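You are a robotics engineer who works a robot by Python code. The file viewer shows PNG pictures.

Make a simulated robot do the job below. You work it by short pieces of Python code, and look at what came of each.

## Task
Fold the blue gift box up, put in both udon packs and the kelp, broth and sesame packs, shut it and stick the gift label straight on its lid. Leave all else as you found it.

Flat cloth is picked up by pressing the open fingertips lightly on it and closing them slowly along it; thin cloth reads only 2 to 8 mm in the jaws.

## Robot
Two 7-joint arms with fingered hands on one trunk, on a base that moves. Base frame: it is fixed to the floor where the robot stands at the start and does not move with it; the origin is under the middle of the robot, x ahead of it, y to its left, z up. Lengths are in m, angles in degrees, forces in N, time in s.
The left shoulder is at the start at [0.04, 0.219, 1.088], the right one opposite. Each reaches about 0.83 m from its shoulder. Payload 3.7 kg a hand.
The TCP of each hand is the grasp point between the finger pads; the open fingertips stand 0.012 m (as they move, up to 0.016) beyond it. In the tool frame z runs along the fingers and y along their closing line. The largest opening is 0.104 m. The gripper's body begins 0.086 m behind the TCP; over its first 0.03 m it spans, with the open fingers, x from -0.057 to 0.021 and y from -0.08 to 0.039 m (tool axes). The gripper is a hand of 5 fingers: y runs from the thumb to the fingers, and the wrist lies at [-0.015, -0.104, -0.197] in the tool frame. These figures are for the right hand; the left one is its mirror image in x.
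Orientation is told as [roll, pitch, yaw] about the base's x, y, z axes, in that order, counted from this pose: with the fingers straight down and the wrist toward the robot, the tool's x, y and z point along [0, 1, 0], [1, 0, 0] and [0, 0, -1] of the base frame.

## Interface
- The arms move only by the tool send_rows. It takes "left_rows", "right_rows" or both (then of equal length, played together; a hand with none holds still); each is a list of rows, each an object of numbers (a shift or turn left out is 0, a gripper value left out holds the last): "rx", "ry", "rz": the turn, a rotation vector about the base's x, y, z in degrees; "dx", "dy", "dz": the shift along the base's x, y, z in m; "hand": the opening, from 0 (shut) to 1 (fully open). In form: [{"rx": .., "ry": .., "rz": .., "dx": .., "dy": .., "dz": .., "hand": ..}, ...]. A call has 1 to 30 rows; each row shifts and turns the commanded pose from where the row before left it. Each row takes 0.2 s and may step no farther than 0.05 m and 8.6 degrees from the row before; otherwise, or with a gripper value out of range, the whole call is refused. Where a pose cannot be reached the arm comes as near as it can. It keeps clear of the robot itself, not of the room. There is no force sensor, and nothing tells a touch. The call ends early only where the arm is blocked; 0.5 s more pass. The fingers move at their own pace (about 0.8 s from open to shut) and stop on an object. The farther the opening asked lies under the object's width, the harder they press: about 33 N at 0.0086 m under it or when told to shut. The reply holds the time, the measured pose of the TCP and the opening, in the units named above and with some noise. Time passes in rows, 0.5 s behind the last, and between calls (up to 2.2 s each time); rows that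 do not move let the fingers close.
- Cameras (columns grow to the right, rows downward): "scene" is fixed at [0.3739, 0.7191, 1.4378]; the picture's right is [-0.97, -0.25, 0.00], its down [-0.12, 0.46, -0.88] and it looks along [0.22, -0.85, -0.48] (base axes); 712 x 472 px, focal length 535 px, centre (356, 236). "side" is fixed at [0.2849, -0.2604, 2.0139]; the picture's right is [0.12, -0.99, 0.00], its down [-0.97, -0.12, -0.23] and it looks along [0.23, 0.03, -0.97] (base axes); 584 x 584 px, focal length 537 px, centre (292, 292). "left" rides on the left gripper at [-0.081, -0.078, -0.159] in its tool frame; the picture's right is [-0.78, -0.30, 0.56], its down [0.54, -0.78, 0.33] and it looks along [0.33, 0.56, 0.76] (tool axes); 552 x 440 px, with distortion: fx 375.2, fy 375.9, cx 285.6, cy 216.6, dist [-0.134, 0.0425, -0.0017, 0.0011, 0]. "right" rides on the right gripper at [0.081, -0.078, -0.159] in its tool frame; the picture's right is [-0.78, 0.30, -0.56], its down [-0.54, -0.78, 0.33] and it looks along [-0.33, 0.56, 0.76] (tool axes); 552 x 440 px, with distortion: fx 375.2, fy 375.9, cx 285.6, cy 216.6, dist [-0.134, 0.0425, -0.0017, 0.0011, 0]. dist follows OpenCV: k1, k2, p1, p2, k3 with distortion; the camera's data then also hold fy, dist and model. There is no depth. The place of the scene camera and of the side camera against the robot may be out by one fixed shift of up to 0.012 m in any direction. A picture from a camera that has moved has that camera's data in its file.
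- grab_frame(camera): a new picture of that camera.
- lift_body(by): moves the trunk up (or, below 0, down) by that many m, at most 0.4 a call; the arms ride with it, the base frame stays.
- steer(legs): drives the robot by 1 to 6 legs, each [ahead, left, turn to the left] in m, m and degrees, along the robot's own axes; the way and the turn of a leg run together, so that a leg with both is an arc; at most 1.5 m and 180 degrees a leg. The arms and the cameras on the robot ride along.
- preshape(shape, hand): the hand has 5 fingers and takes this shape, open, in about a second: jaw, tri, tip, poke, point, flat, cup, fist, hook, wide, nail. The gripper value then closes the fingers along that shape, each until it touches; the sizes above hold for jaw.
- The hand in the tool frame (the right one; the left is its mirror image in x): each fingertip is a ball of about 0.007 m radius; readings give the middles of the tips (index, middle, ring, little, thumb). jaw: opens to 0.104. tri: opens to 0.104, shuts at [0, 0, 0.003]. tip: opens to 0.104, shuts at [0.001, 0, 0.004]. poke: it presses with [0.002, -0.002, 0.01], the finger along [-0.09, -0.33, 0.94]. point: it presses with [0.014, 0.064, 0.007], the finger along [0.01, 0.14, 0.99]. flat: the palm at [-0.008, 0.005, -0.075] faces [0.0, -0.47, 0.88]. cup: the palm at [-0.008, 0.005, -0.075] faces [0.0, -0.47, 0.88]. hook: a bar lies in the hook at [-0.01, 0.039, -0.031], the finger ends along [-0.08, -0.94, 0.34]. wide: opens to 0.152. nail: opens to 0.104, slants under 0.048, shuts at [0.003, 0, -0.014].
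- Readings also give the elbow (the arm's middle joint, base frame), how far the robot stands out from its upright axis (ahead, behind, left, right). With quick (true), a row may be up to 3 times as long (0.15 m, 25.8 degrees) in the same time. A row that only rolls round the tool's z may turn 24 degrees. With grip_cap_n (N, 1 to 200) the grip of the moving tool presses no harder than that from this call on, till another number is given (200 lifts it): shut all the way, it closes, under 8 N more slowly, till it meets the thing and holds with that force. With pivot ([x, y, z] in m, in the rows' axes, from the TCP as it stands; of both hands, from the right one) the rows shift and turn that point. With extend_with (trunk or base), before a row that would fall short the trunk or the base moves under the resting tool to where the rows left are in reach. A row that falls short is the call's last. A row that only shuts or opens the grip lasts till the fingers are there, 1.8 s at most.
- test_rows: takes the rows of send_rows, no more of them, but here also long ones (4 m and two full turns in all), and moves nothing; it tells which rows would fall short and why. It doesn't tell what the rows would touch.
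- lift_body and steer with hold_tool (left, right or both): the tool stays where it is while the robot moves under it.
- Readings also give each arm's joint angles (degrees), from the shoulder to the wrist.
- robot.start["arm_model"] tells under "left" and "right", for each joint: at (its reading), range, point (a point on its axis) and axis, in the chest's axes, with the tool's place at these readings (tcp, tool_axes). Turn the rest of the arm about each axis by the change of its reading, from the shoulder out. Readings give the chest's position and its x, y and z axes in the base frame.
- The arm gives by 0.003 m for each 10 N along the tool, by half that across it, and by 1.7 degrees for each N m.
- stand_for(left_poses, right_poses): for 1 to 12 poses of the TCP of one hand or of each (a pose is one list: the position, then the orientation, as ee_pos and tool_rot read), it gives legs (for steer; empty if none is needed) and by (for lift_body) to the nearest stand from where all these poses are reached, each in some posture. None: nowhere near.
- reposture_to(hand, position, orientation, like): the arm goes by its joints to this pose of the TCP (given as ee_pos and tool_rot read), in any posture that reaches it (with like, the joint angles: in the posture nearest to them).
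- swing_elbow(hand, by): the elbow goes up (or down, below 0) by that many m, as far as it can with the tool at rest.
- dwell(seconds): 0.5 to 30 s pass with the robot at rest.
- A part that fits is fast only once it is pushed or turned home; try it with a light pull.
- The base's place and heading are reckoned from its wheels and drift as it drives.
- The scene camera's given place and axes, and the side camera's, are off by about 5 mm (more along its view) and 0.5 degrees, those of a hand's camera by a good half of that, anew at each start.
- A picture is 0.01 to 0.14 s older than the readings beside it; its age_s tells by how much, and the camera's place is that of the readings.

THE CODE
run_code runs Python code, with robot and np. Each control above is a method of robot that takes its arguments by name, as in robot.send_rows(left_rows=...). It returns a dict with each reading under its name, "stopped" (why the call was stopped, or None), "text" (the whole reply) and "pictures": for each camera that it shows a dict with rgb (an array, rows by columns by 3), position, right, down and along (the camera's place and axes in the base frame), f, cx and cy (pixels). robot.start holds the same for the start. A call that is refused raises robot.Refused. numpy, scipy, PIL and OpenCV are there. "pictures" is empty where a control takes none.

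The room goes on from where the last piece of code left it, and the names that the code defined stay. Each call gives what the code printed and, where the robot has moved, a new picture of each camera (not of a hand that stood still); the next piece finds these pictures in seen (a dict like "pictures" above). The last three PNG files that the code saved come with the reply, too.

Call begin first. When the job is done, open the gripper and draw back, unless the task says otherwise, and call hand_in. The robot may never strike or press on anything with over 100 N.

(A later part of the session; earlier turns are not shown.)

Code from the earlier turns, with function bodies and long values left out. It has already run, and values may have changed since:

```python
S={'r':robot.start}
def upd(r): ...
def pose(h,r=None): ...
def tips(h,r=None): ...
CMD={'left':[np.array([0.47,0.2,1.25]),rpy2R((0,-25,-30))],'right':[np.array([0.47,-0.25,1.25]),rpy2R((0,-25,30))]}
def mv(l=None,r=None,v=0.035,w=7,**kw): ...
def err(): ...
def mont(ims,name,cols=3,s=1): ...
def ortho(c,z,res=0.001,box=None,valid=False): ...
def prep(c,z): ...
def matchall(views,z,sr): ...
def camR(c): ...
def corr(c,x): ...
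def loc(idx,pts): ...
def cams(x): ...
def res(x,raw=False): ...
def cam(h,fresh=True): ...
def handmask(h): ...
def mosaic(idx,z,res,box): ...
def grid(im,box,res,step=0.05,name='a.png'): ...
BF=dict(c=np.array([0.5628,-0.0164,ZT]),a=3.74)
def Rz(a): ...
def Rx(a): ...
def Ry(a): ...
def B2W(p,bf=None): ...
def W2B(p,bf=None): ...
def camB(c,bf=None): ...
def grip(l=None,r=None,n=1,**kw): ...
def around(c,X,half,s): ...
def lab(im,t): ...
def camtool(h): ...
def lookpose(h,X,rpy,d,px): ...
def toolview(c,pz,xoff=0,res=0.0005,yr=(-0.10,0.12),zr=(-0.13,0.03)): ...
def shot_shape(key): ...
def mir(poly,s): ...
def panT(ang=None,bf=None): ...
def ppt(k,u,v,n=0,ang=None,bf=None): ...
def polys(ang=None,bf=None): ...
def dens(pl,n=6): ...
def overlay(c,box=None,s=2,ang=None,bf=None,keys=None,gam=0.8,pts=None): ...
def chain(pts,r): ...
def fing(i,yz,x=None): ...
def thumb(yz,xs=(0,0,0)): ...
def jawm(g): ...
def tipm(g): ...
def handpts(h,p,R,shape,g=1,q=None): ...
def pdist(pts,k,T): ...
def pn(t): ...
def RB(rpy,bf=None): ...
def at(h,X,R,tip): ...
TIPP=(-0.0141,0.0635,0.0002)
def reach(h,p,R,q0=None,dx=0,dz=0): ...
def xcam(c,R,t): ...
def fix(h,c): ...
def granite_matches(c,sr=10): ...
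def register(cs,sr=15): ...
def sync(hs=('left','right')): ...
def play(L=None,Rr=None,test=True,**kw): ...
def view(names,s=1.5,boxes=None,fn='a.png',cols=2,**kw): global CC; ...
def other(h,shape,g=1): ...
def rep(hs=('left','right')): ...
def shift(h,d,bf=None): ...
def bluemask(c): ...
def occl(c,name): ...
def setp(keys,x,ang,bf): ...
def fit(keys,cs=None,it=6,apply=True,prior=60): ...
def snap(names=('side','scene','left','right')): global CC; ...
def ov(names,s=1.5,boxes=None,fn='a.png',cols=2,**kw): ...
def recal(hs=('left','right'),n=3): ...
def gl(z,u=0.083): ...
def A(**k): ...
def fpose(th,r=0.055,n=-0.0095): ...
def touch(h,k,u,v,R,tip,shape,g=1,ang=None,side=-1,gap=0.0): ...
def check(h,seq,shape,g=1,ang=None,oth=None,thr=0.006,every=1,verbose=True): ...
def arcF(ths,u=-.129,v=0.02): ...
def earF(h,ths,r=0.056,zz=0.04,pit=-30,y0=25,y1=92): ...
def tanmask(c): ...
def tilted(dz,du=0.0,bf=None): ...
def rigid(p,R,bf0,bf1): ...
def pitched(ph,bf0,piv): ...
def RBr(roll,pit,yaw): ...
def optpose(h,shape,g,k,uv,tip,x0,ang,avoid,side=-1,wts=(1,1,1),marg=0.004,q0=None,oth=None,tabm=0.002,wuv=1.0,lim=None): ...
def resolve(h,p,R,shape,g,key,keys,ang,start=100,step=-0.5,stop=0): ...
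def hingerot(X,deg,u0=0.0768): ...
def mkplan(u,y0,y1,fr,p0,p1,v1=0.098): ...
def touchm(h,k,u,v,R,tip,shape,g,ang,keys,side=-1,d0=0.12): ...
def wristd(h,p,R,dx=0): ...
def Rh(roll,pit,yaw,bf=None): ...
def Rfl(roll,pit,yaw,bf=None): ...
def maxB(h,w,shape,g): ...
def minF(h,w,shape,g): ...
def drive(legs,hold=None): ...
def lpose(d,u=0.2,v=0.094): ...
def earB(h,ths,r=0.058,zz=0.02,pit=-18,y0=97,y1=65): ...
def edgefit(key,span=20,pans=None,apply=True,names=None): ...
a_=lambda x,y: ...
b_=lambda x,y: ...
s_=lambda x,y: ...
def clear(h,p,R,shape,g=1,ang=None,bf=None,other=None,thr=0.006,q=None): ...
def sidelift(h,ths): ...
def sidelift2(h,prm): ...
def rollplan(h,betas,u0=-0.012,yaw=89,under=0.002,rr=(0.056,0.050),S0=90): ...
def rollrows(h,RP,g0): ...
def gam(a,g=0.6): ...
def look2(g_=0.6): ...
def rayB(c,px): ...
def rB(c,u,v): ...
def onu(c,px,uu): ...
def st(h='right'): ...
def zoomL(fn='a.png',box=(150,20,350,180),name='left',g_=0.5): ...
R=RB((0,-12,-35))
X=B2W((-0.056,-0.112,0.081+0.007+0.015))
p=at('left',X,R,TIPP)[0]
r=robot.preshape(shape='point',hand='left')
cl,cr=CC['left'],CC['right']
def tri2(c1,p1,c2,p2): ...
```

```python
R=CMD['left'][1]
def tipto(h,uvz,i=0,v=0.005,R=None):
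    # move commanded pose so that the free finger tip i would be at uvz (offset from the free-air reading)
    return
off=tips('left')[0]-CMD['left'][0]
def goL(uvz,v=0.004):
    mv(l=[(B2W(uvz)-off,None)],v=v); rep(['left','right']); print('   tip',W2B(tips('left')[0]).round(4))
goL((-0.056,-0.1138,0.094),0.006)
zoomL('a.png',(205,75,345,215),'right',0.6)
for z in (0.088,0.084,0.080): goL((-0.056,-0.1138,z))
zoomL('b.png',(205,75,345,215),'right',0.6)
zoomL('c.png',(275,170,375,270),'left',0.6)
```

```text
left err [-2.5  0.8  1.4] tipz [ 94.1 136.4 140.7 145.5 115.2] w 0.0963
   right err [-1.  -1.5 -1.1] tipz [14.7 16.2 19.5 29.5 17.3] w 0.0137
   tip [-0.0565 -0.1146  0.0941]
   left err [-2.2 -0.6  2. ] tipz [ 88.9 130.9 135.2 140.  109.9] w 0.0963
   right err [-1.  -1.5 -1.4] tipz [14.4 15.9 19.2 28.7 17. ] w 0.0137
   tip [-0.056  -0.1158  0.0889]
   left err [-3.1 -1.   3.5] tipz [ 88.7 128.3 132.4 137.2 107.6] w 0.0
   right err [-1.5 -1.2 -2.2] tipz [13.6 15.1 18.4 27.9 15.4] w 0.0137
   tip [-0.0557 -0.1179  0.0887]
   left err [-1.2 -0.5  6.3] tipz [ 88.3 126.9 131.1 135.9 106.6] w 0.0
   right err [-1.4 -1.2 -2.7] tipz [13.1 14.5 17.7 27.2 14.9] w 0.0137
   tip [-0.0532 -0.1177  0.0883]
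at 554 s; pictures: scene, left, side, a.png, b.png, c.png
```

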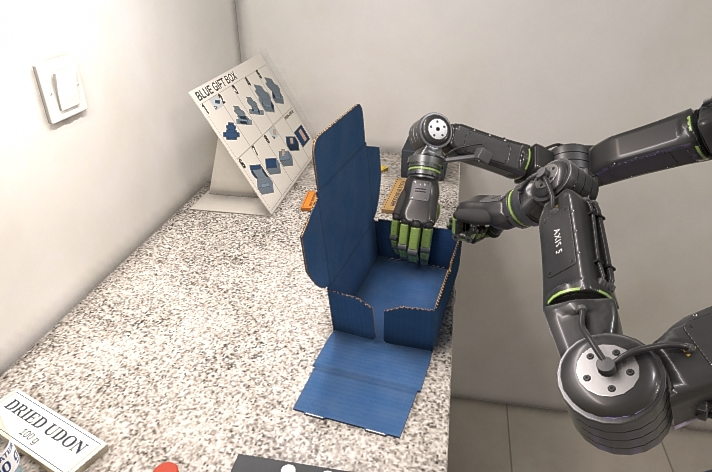

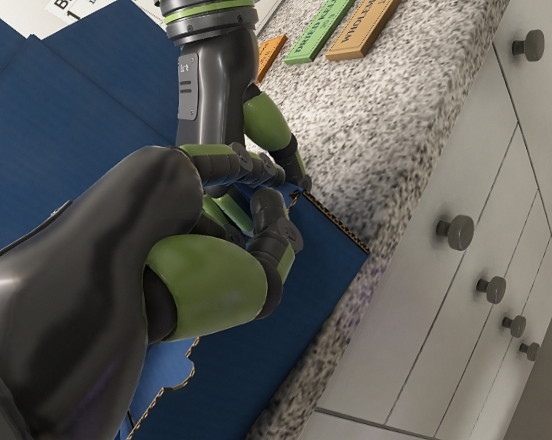

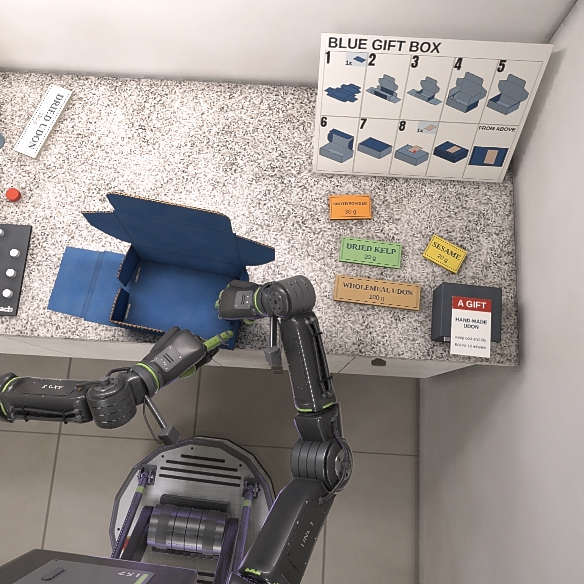

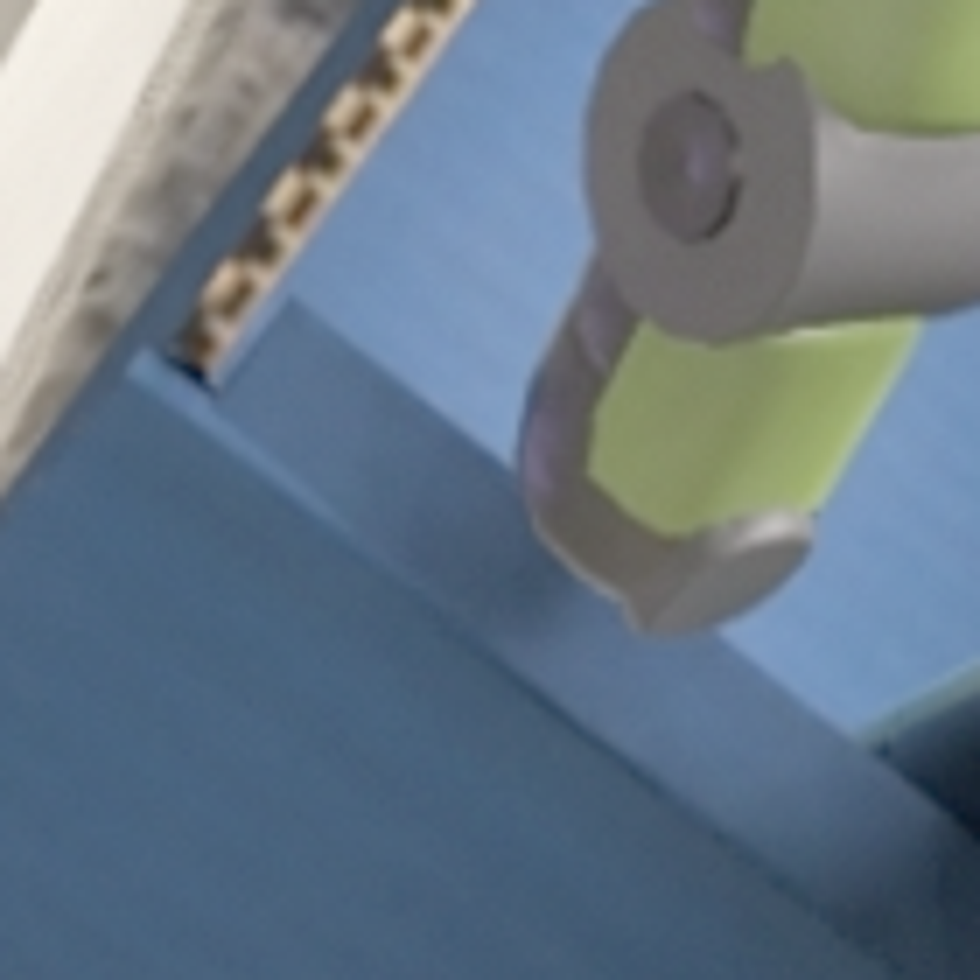

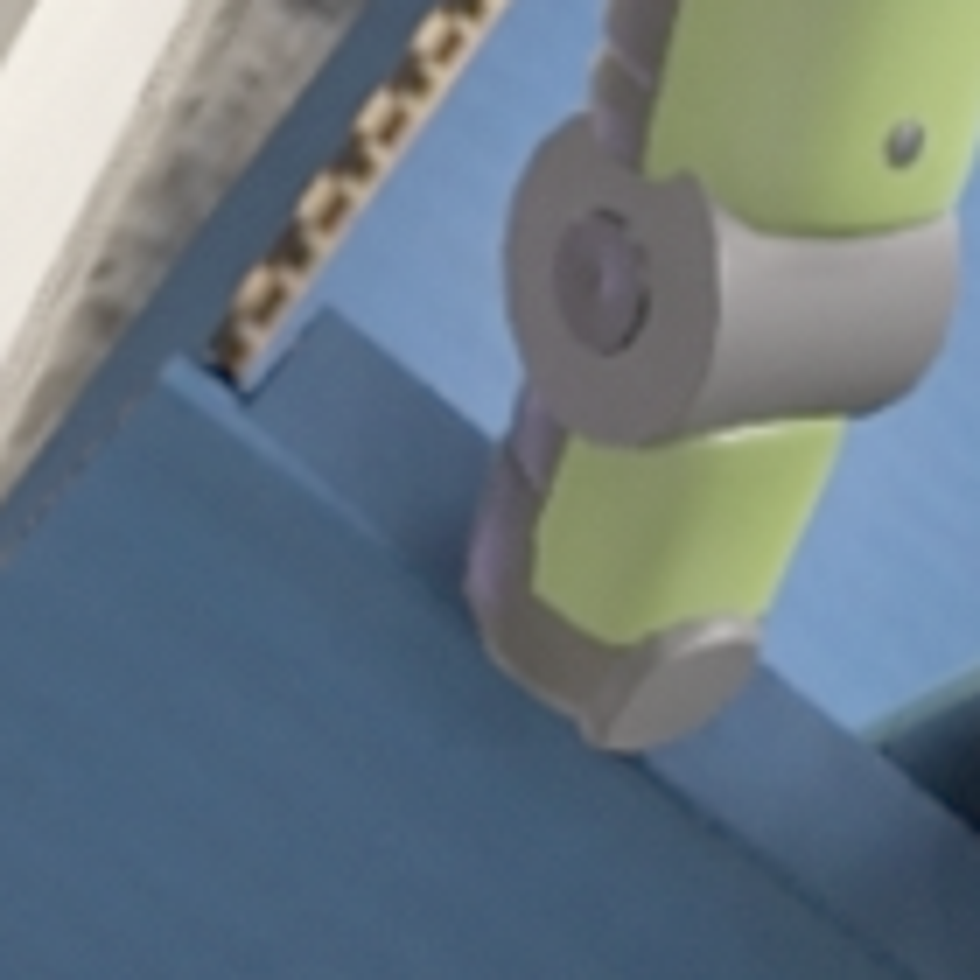

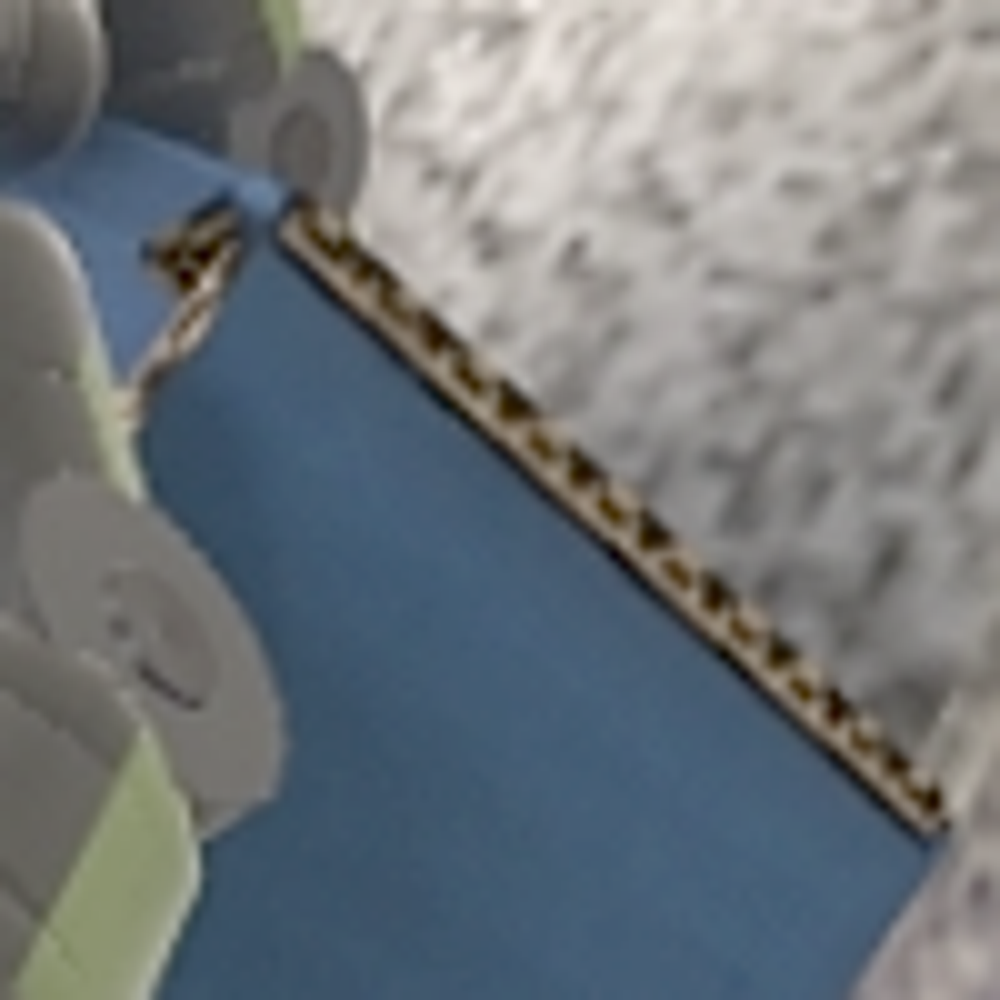

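```python
goL((-0.056,-0.1138,0.100),0.008)
R=RB((0,5,-20)); X=B2W((-0.055,-0.111,0.099)); p=at('left',X,R,TIPP)[0]
print(clear('left',p-[0,0,0.02],R,'point',1,other=other('right','jaw',0.1),thr=0.02))
mv(l=[(p,R)],v=0.02)
p,R=CMD['right']; mv(r=[(p-[0,0,0.003],None)],v=0.005)
r=robot.dwell(seconds=0.6); upd(r); rep(['left','right'])
snap(); fit(['x','y','a','B'])
off=tips('left')[0]-CMD['left'][0]; print(W2B(tips('left')[0]))
zoomL('a.png',(205,75,345,215),'right',0.6)
zoomL('b.png',(255,150,395,290),'left',0.6)
```

```text
left err [-2.9  0.7  1. ] tipz [ 99.1 142.  146.2 151.1 120.9] w 0.0961
   right err [-0.5 -1.3 -0.5] tipz [15.4 16.8 20.1 30.  17.1] w 0.0127
   tip [-0.0574 -0.1129  0.0991]
{'F': (13.5, 'i2'), 'eFr': (-0.8, 'i2'), 'Sr': (1.0, 'i2'), 'Rr': (-4.9, 'i2'), 'Ir': (-5.5, 'i2'), 'other': (19.4, 'i1', 'palm')}
   left err [-3.2  0.1  0.1] tipz [100.  162.7 167.8 173.  130. ] w 0.0961
   right err [-2.7 -0.8 -0. ] tipz [13.  14.4 17.6 28.4 14.6] w 0.0127
fit {'x': 2.4, 'y': -0.9, 'a': -1.1, 'B': 84.9} med px 0.48 | box in counter frame [-69.4   7.2   0. ] -8.52
[-0.0606 -0.1112  0.1   ]
at 558 s; pictures: scene, left, side, a.png, b.png
```

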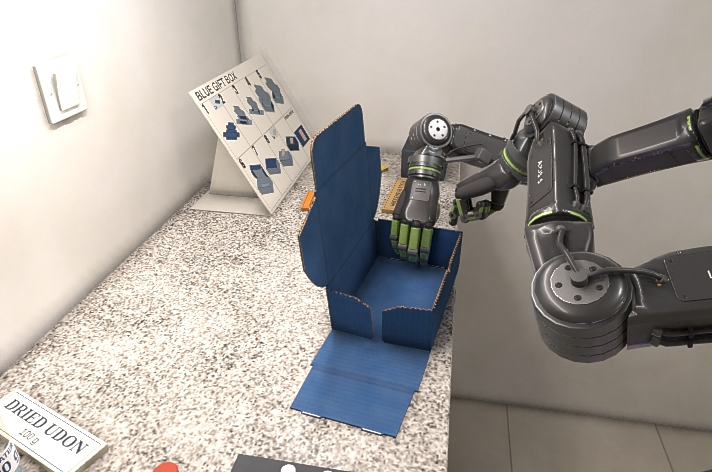

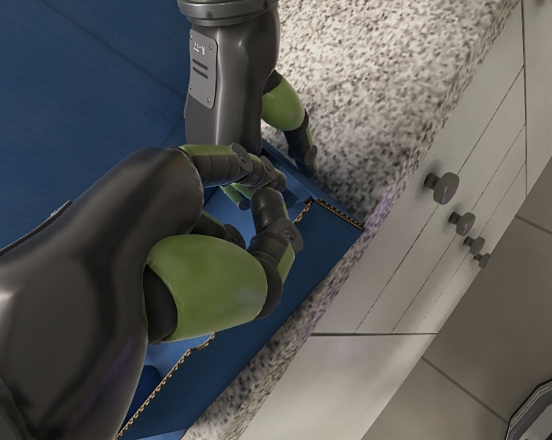

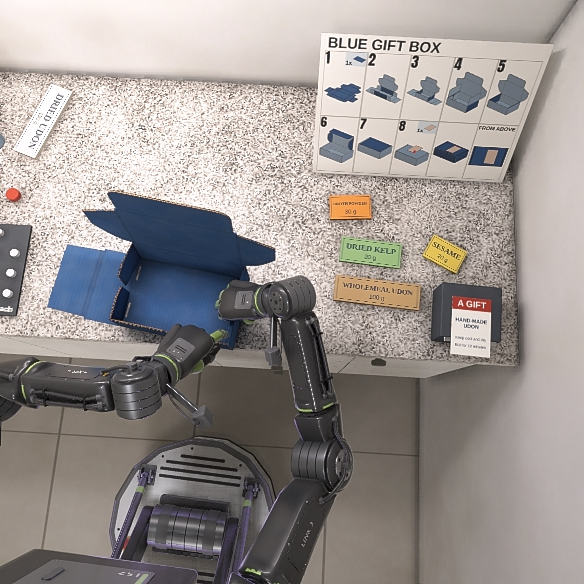

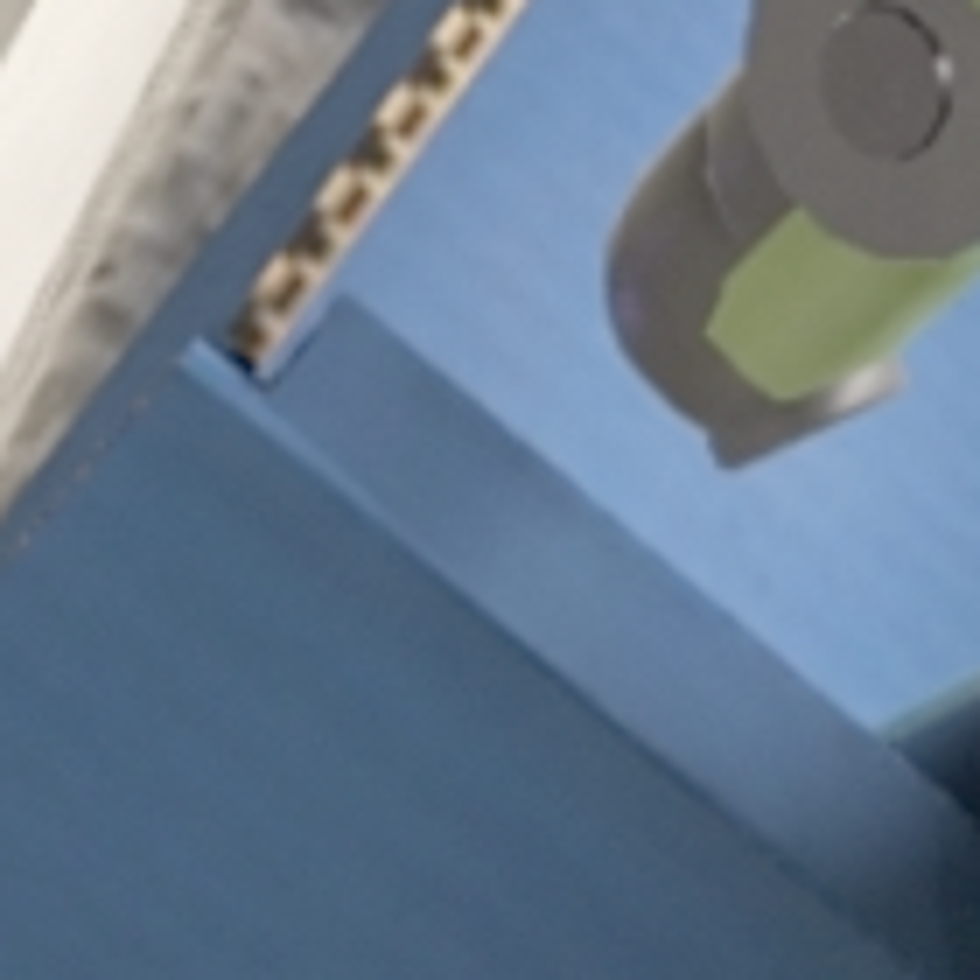

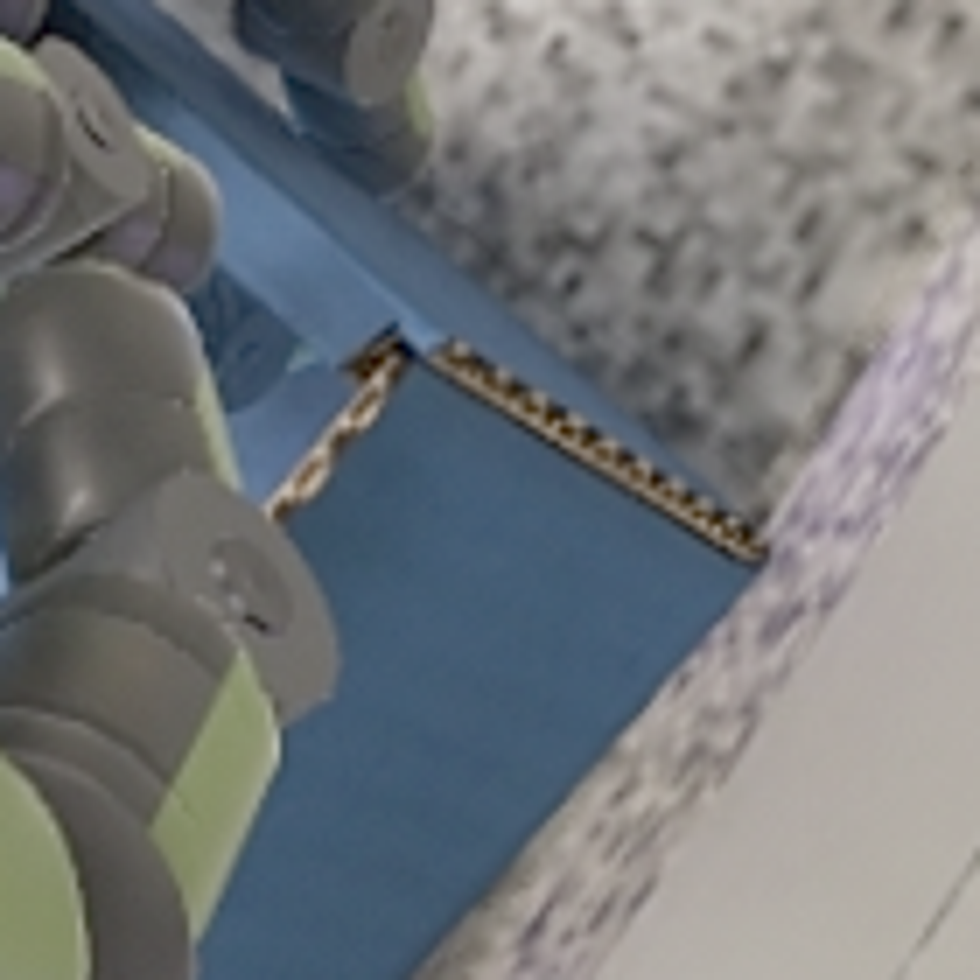

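```python
cl,cr=cam('left'),cam('right')
E,_=tri2(cl,(302.8,202.1),cr,(253.4,116.2)); print(E,_)
print(tri2(cl,(255+392/7-.5,150+322/7-.5),cr,(205+272/7-.5,75+392/7-.5)))
v0=E[1]+0.0008
goL((-0.055,v0,0.093),0.006)
d=W2B(tips('left')[0])-np.array([-0.055,v0,0.093]); print(d)
for z in (0.088,0.084,0.080,0.076):
    goL((-0.055,v0-d[1],z))
    t=W2B(tips('left')[0])
    if abs(t[1]-v0)>0.003: print('slid'); break
zoomL('a.png',(205,75,345,215),'right',0.6)
zoomL('b.png',(255,150,395,290),'left',0.6)
```

```text
[-0.0711 -0.111   0.0827] 0.001
(array([-0.071 , -0.1168,  0.0804]), 0.0012)
   left err [-2.9  1.1  2.3] tipz [ 95.  157.9 163.1 168.2 125.1] w 0.0961
   right err [-2.7 -0.8 -0. ] tipz [13.  14.4 17.6 28.4 14.6] w 0.0127
   tip [-0.0547 -0.1091  0.095 ]
[0.0003 0.0011 0.002 ]
   left err [-1.4 -1.4  2.2] tipz [ 89.7 152.8 157.9 163.  120.3] w 0.0961
   right err [-2.9 -0.8 -0. ] tipz [13.  14.4 17.6 28.4 14.6] w 0.0127
   tip [-0.0522 -0.1114  0.0897]
   left err [-2.7 -0.6  5.3] tipz [ 90.1 151.8 156.9 162.  119.8] w 0.0003
   right err [-2.9 -0.8 -0. ] tipz [13.  14.4 17.6 28.4 14.6] w 0.0127
   tip [-0.0528 -0.1123  0.0901]
   left err [-1.2 -0.3  8. ] tipz [ 90.4 150.4 155.4 160.4 118.9] w 0.096
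   right err [-3.  -0.9 -0. ] tipz [12.9 14.3 17.6 28.3 14.6] w 0.0127
   tip [-0.051  -0.1122  0.0904]
   left err [-3.6 -1.9 11.6] tipz [ 89.8 150.  154.8 159.9 118.9] w 0.0
   right err [-3.2 -1.  -0. ] tipz [12.9 14.3 17.6 28.4 14.6] w 0.0127
   tip [-0.0542 -0.1139  0.0898]
slid
at 561 s; pictures: scene, left, side, a.png, b.png
```

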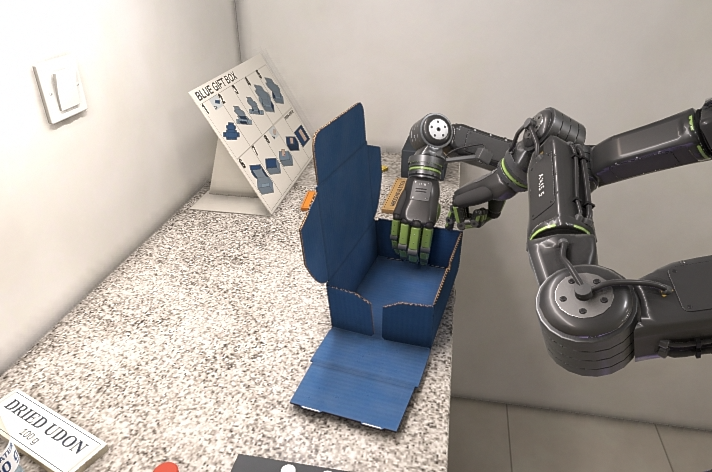

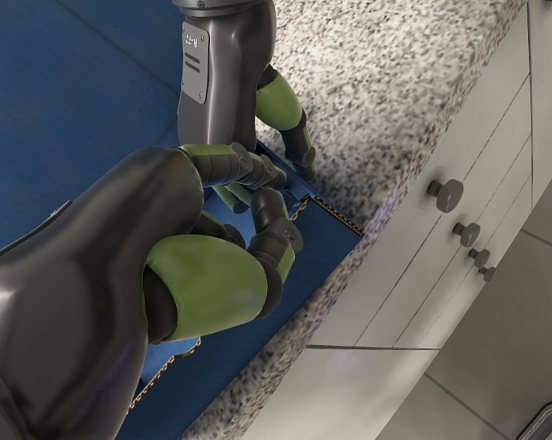

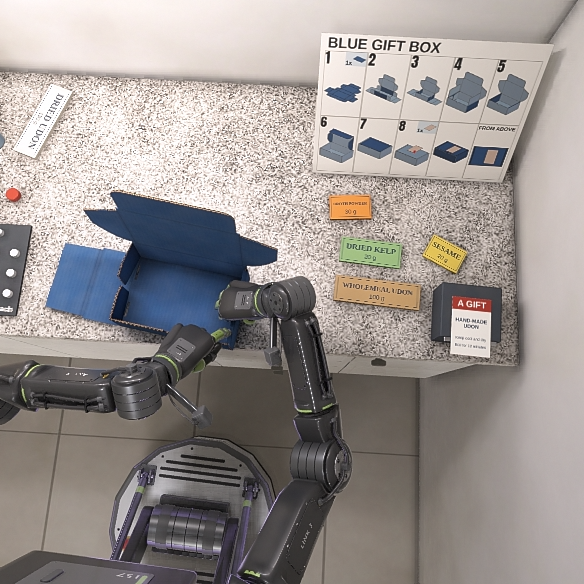

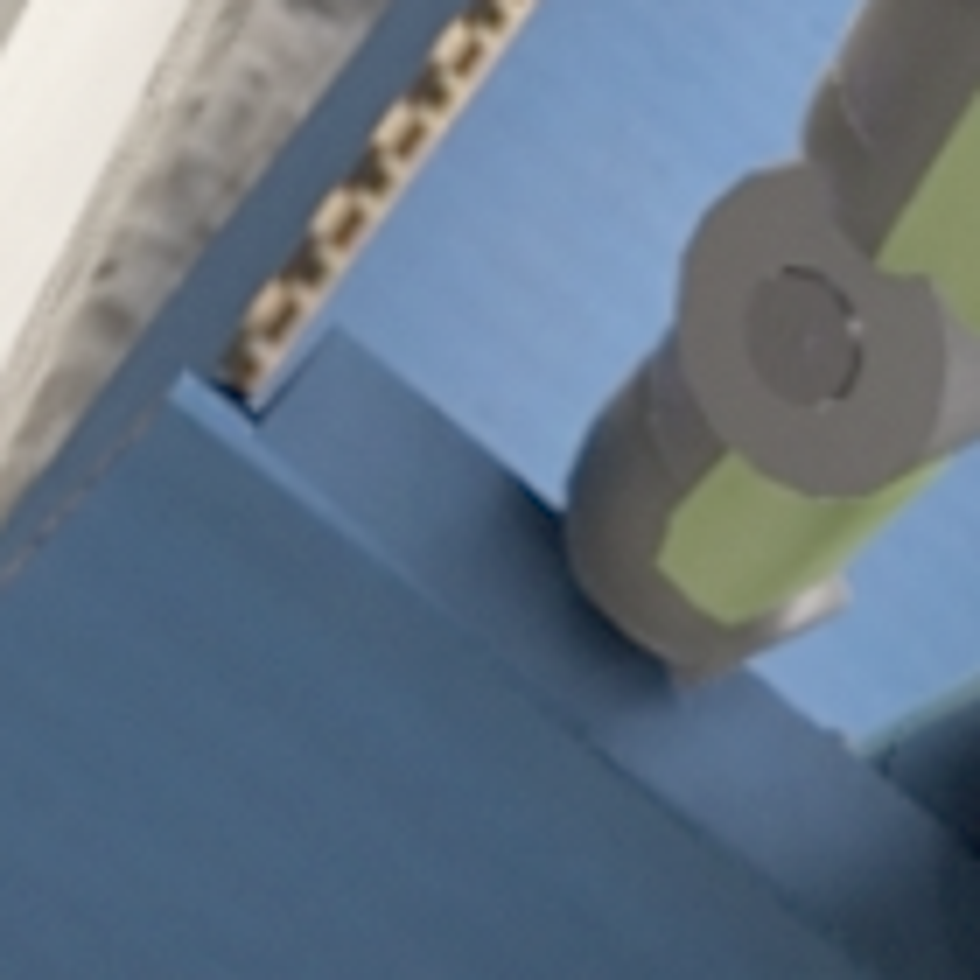

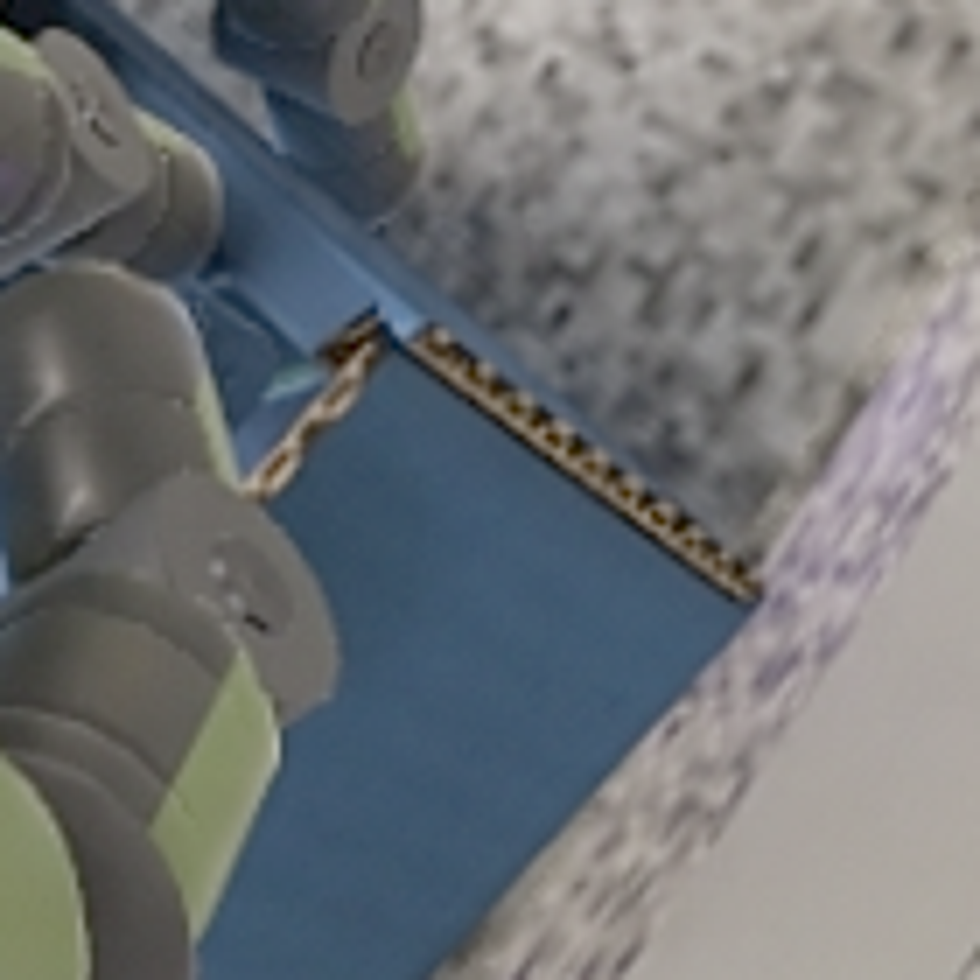

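```python
p,R=CMD['left']; mv(l=[(p+Rz(BF['a'])@np.array([0,0.002,0]),None)],v=0.002)
def st2():
    tl=W2B(tips('left')[0]); tr=[W2B(t) for t in tips('right')]
    print('Ltip',tl.round(4),'Lerr',((pose('left')[0]-CMD['left'][0])*1000).round(1),'| R v',[round(t[1]*1000,1) for t in tr],'z',[round(t[2]*1000,1) for t in tr],'w',S['r']['right_gripper_width'])
st2()
for gg in (0.06,0.10,0.14):
    grip(r=gg,n=3); st2()
zoomL('a.png',(205,75,345,215),'right',0.6)
zoomL('b.png',(255,150,395,290),'left',0.6)
zoomL('c.png',(360,200,480,320),'scene',0.6)
```

```text
Ltip [-0.0539 -0.1112  0.0893] Lerr [-3.2 -1.2 10.7] | R v [np.float64(-107.8), np.float64(-105.6), np.float64(-106.1), np.float64(-104.7), np.float64(-124.8)] z [np.float64(12.9), np.float64(14.3), np.float64(17.5), np.float64(28.3), np.float64(14.6)] w 0.0127
Ltip [-0.0543 -0.1113  0.0892] Lerr [-3.6 -1.2 10.6] | R v [np.float64(-106.9), np.float64(-105.3), np.float64(-106.6), np.float64(-104.3), np.float64(-125.2)] z [np.float64(12.1), np.float64(14.2), np.float64(17.0), np.float64(28.3), np.float64(15.2)] w 0.0133
Ltip [-0.0529 -0.1111  0.0893] Lerr [-2.6 -1.3 10.9] | R v [np.float64(-106.3), np.float64(-104.1), np.float64(-105.3), np.float64(-102.8), np.float64(-125.3)] z [np.float64(11.6), np.float64(13.9), np.float64(16.7), np.float64(28.0), np.float64(13.7)] w 0.0134
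Ltip [-0.0538 -0.1106  0.0875] Lerr [-3.  -1.   9.8] | R v [np.float64(-104.3), np.float64(-105.7), np.float64(-105.4), np.float64(-102.0), np.float64(-125.5)] z [np.float64(11.9), np.float64(13.0), np.float64(16.0), np.float64(28.0), np.float64(13.2)] w 0.0092
at 565 s; pictures: scene, right, side, a.png, b.png, c.png
```

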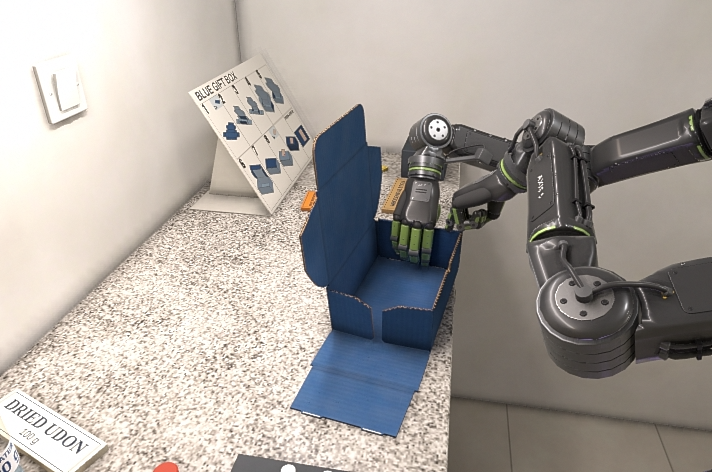

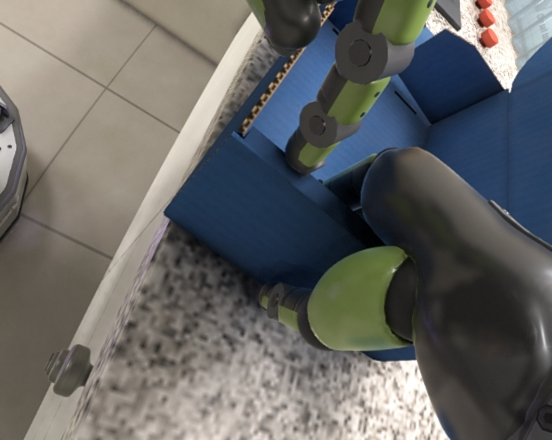

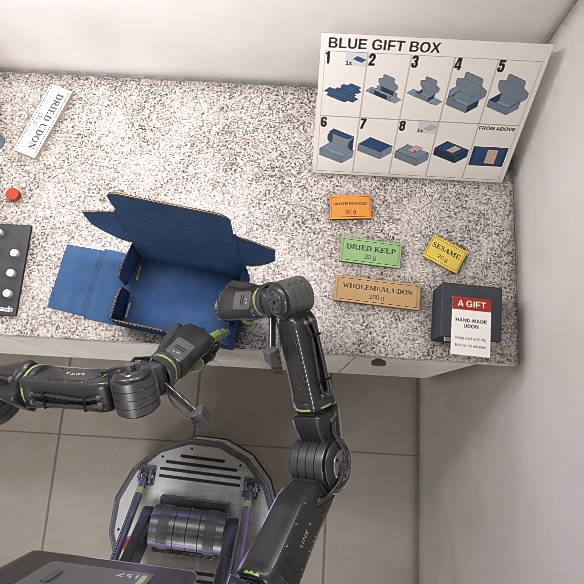

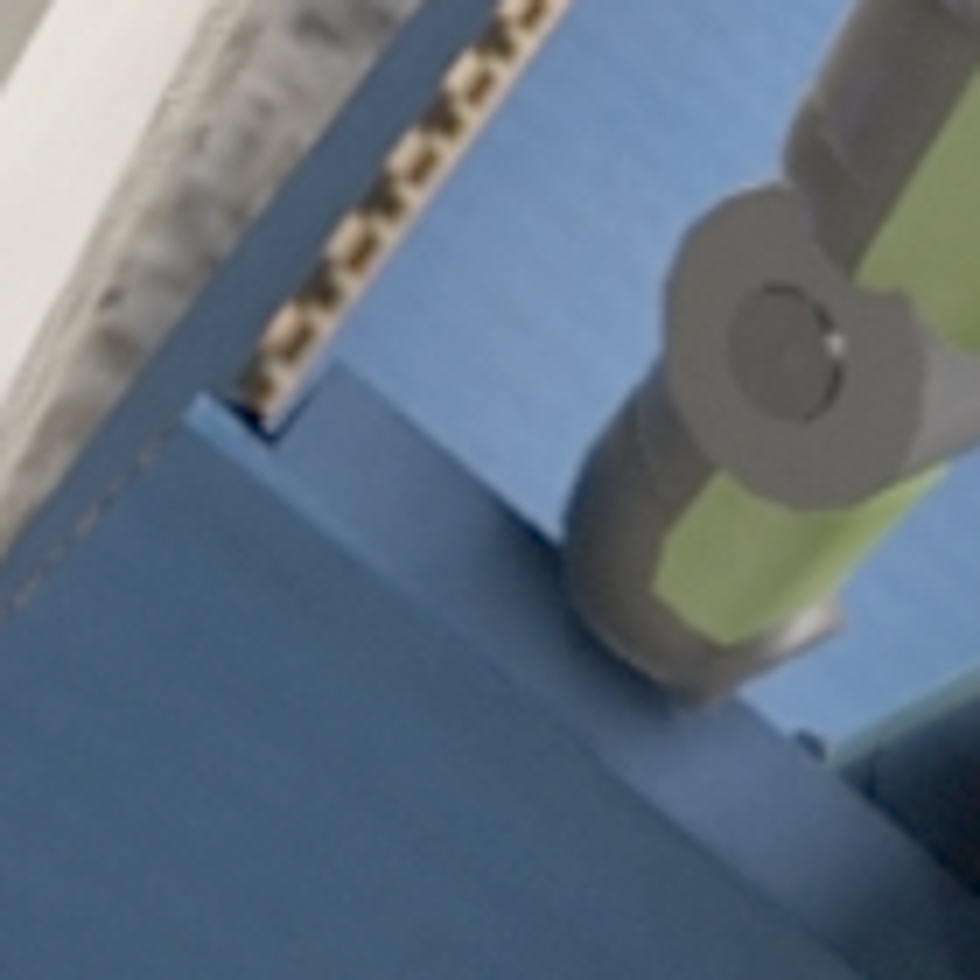

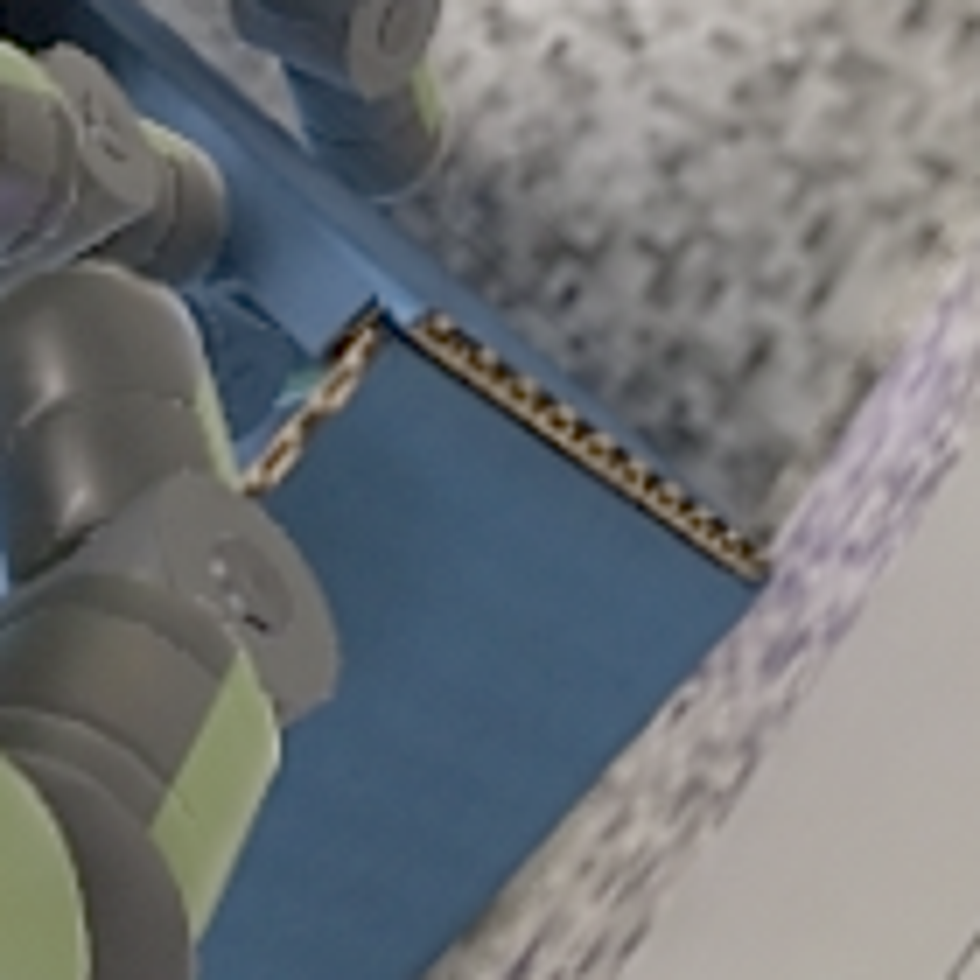

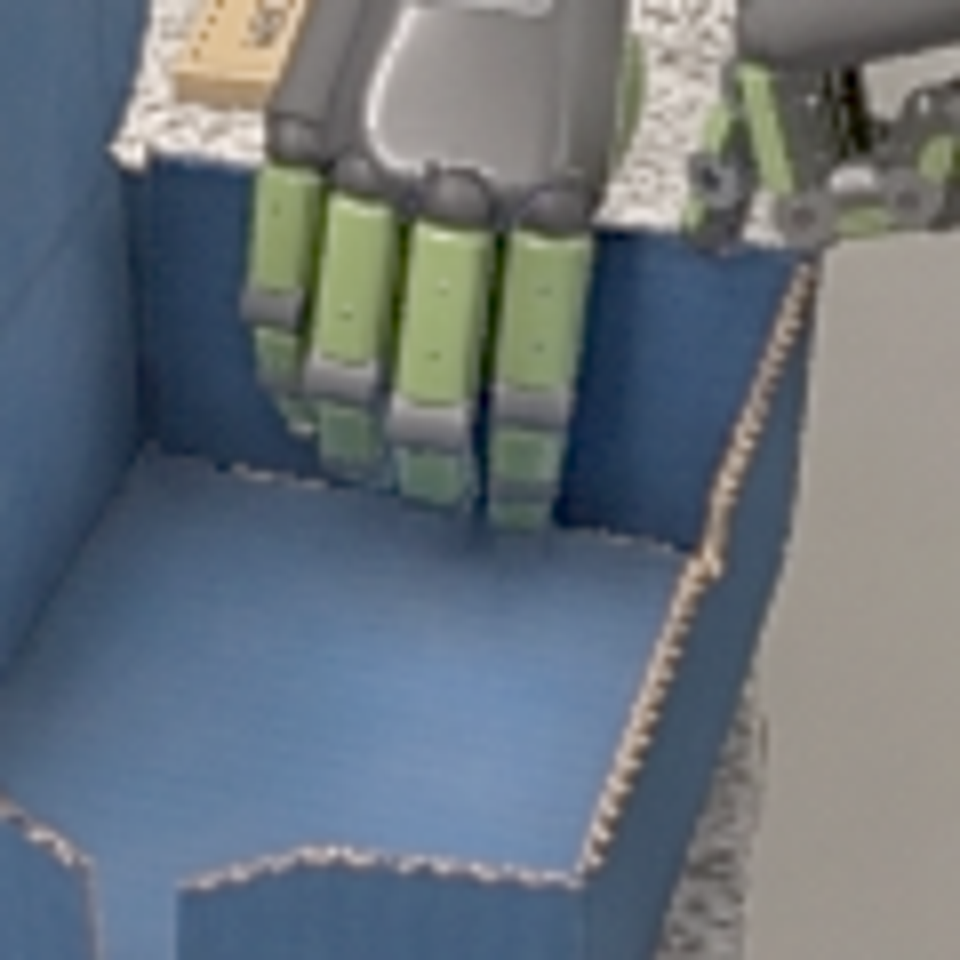

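```python
r=robot.dwell(seconds=20); upd(r); st2()
grip(r=0.22,n=2); st2()
grip(r=0.45,n=2); st2()
p,R=CMD['left']; mv(l=[(p+[0,0,0.016],None),(p+[-0.01,0.01,0.05],None)],v=0.006)
r=robot.dwell(seconds=2); upd(r); st2()
zoomL('a.png',(205,75,345,215),'right',0.6)
zoomL('b.png',(255,150,395,290),'left',0.6)
zoomL('c.png',(360,200,480,320),'scene',0.6)
```

```text
Ltip [-0.0516 -0.111   0.0876] Lerr [-0.8 -2.1  9.6] | R v [np.float64(-110.7), np.float64(-112.3), np.float64(-110.6), np.float64(-104.4), np.float64(-129.7)] z [np.float64(11.9), np.float64(15.2), np.float64(17.5), np.float64(28.4), np.float64(14.4)] w 0.0067
Ltip [-0.0519 -0.1108  0.0874] Lerr [-1.1 -1.8  9.5] | R v [np.float64(-109.1), np.float64(-110.1), np.float64(-107.3), np.float64(-101.4), np.float64(-130.2)] z [np.float64(12.7), np.float64(15.5), np.float64(17.6), np.float64(29.1), np.float64(15.5)] w 0.013
Ltip [-0.0508 -0.1115  0.0881] Lerr [-1.2 -2.   9.4] | R v [np.float64(-95.6), np.float64(-95.1), np.float64(-94.1), np.float64(-89.4), np.float64(-156.6)] z [np.float64(12.6), np.float64(12.5), np.float64(14.6), np.float64(28.0), np.float64(14.4)] w 0.0472
Ltip [-0.0621 -0.1008  0.1253] Lerr [-1.5 -1.4  0.5] | R v [np.float64(-95.2), np.float64(-95.2), np.float64(-94.2), np.float64(-89.5), np.float64(-156.6)] z [np.float64(12.0), np.float64(12.2), np.float64(14.4), np.float64(27.7), np.float64(14.2)] w 0.0475
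at 597 s; pictures: scene, right, left, side, a.png, b.png, c.png
```

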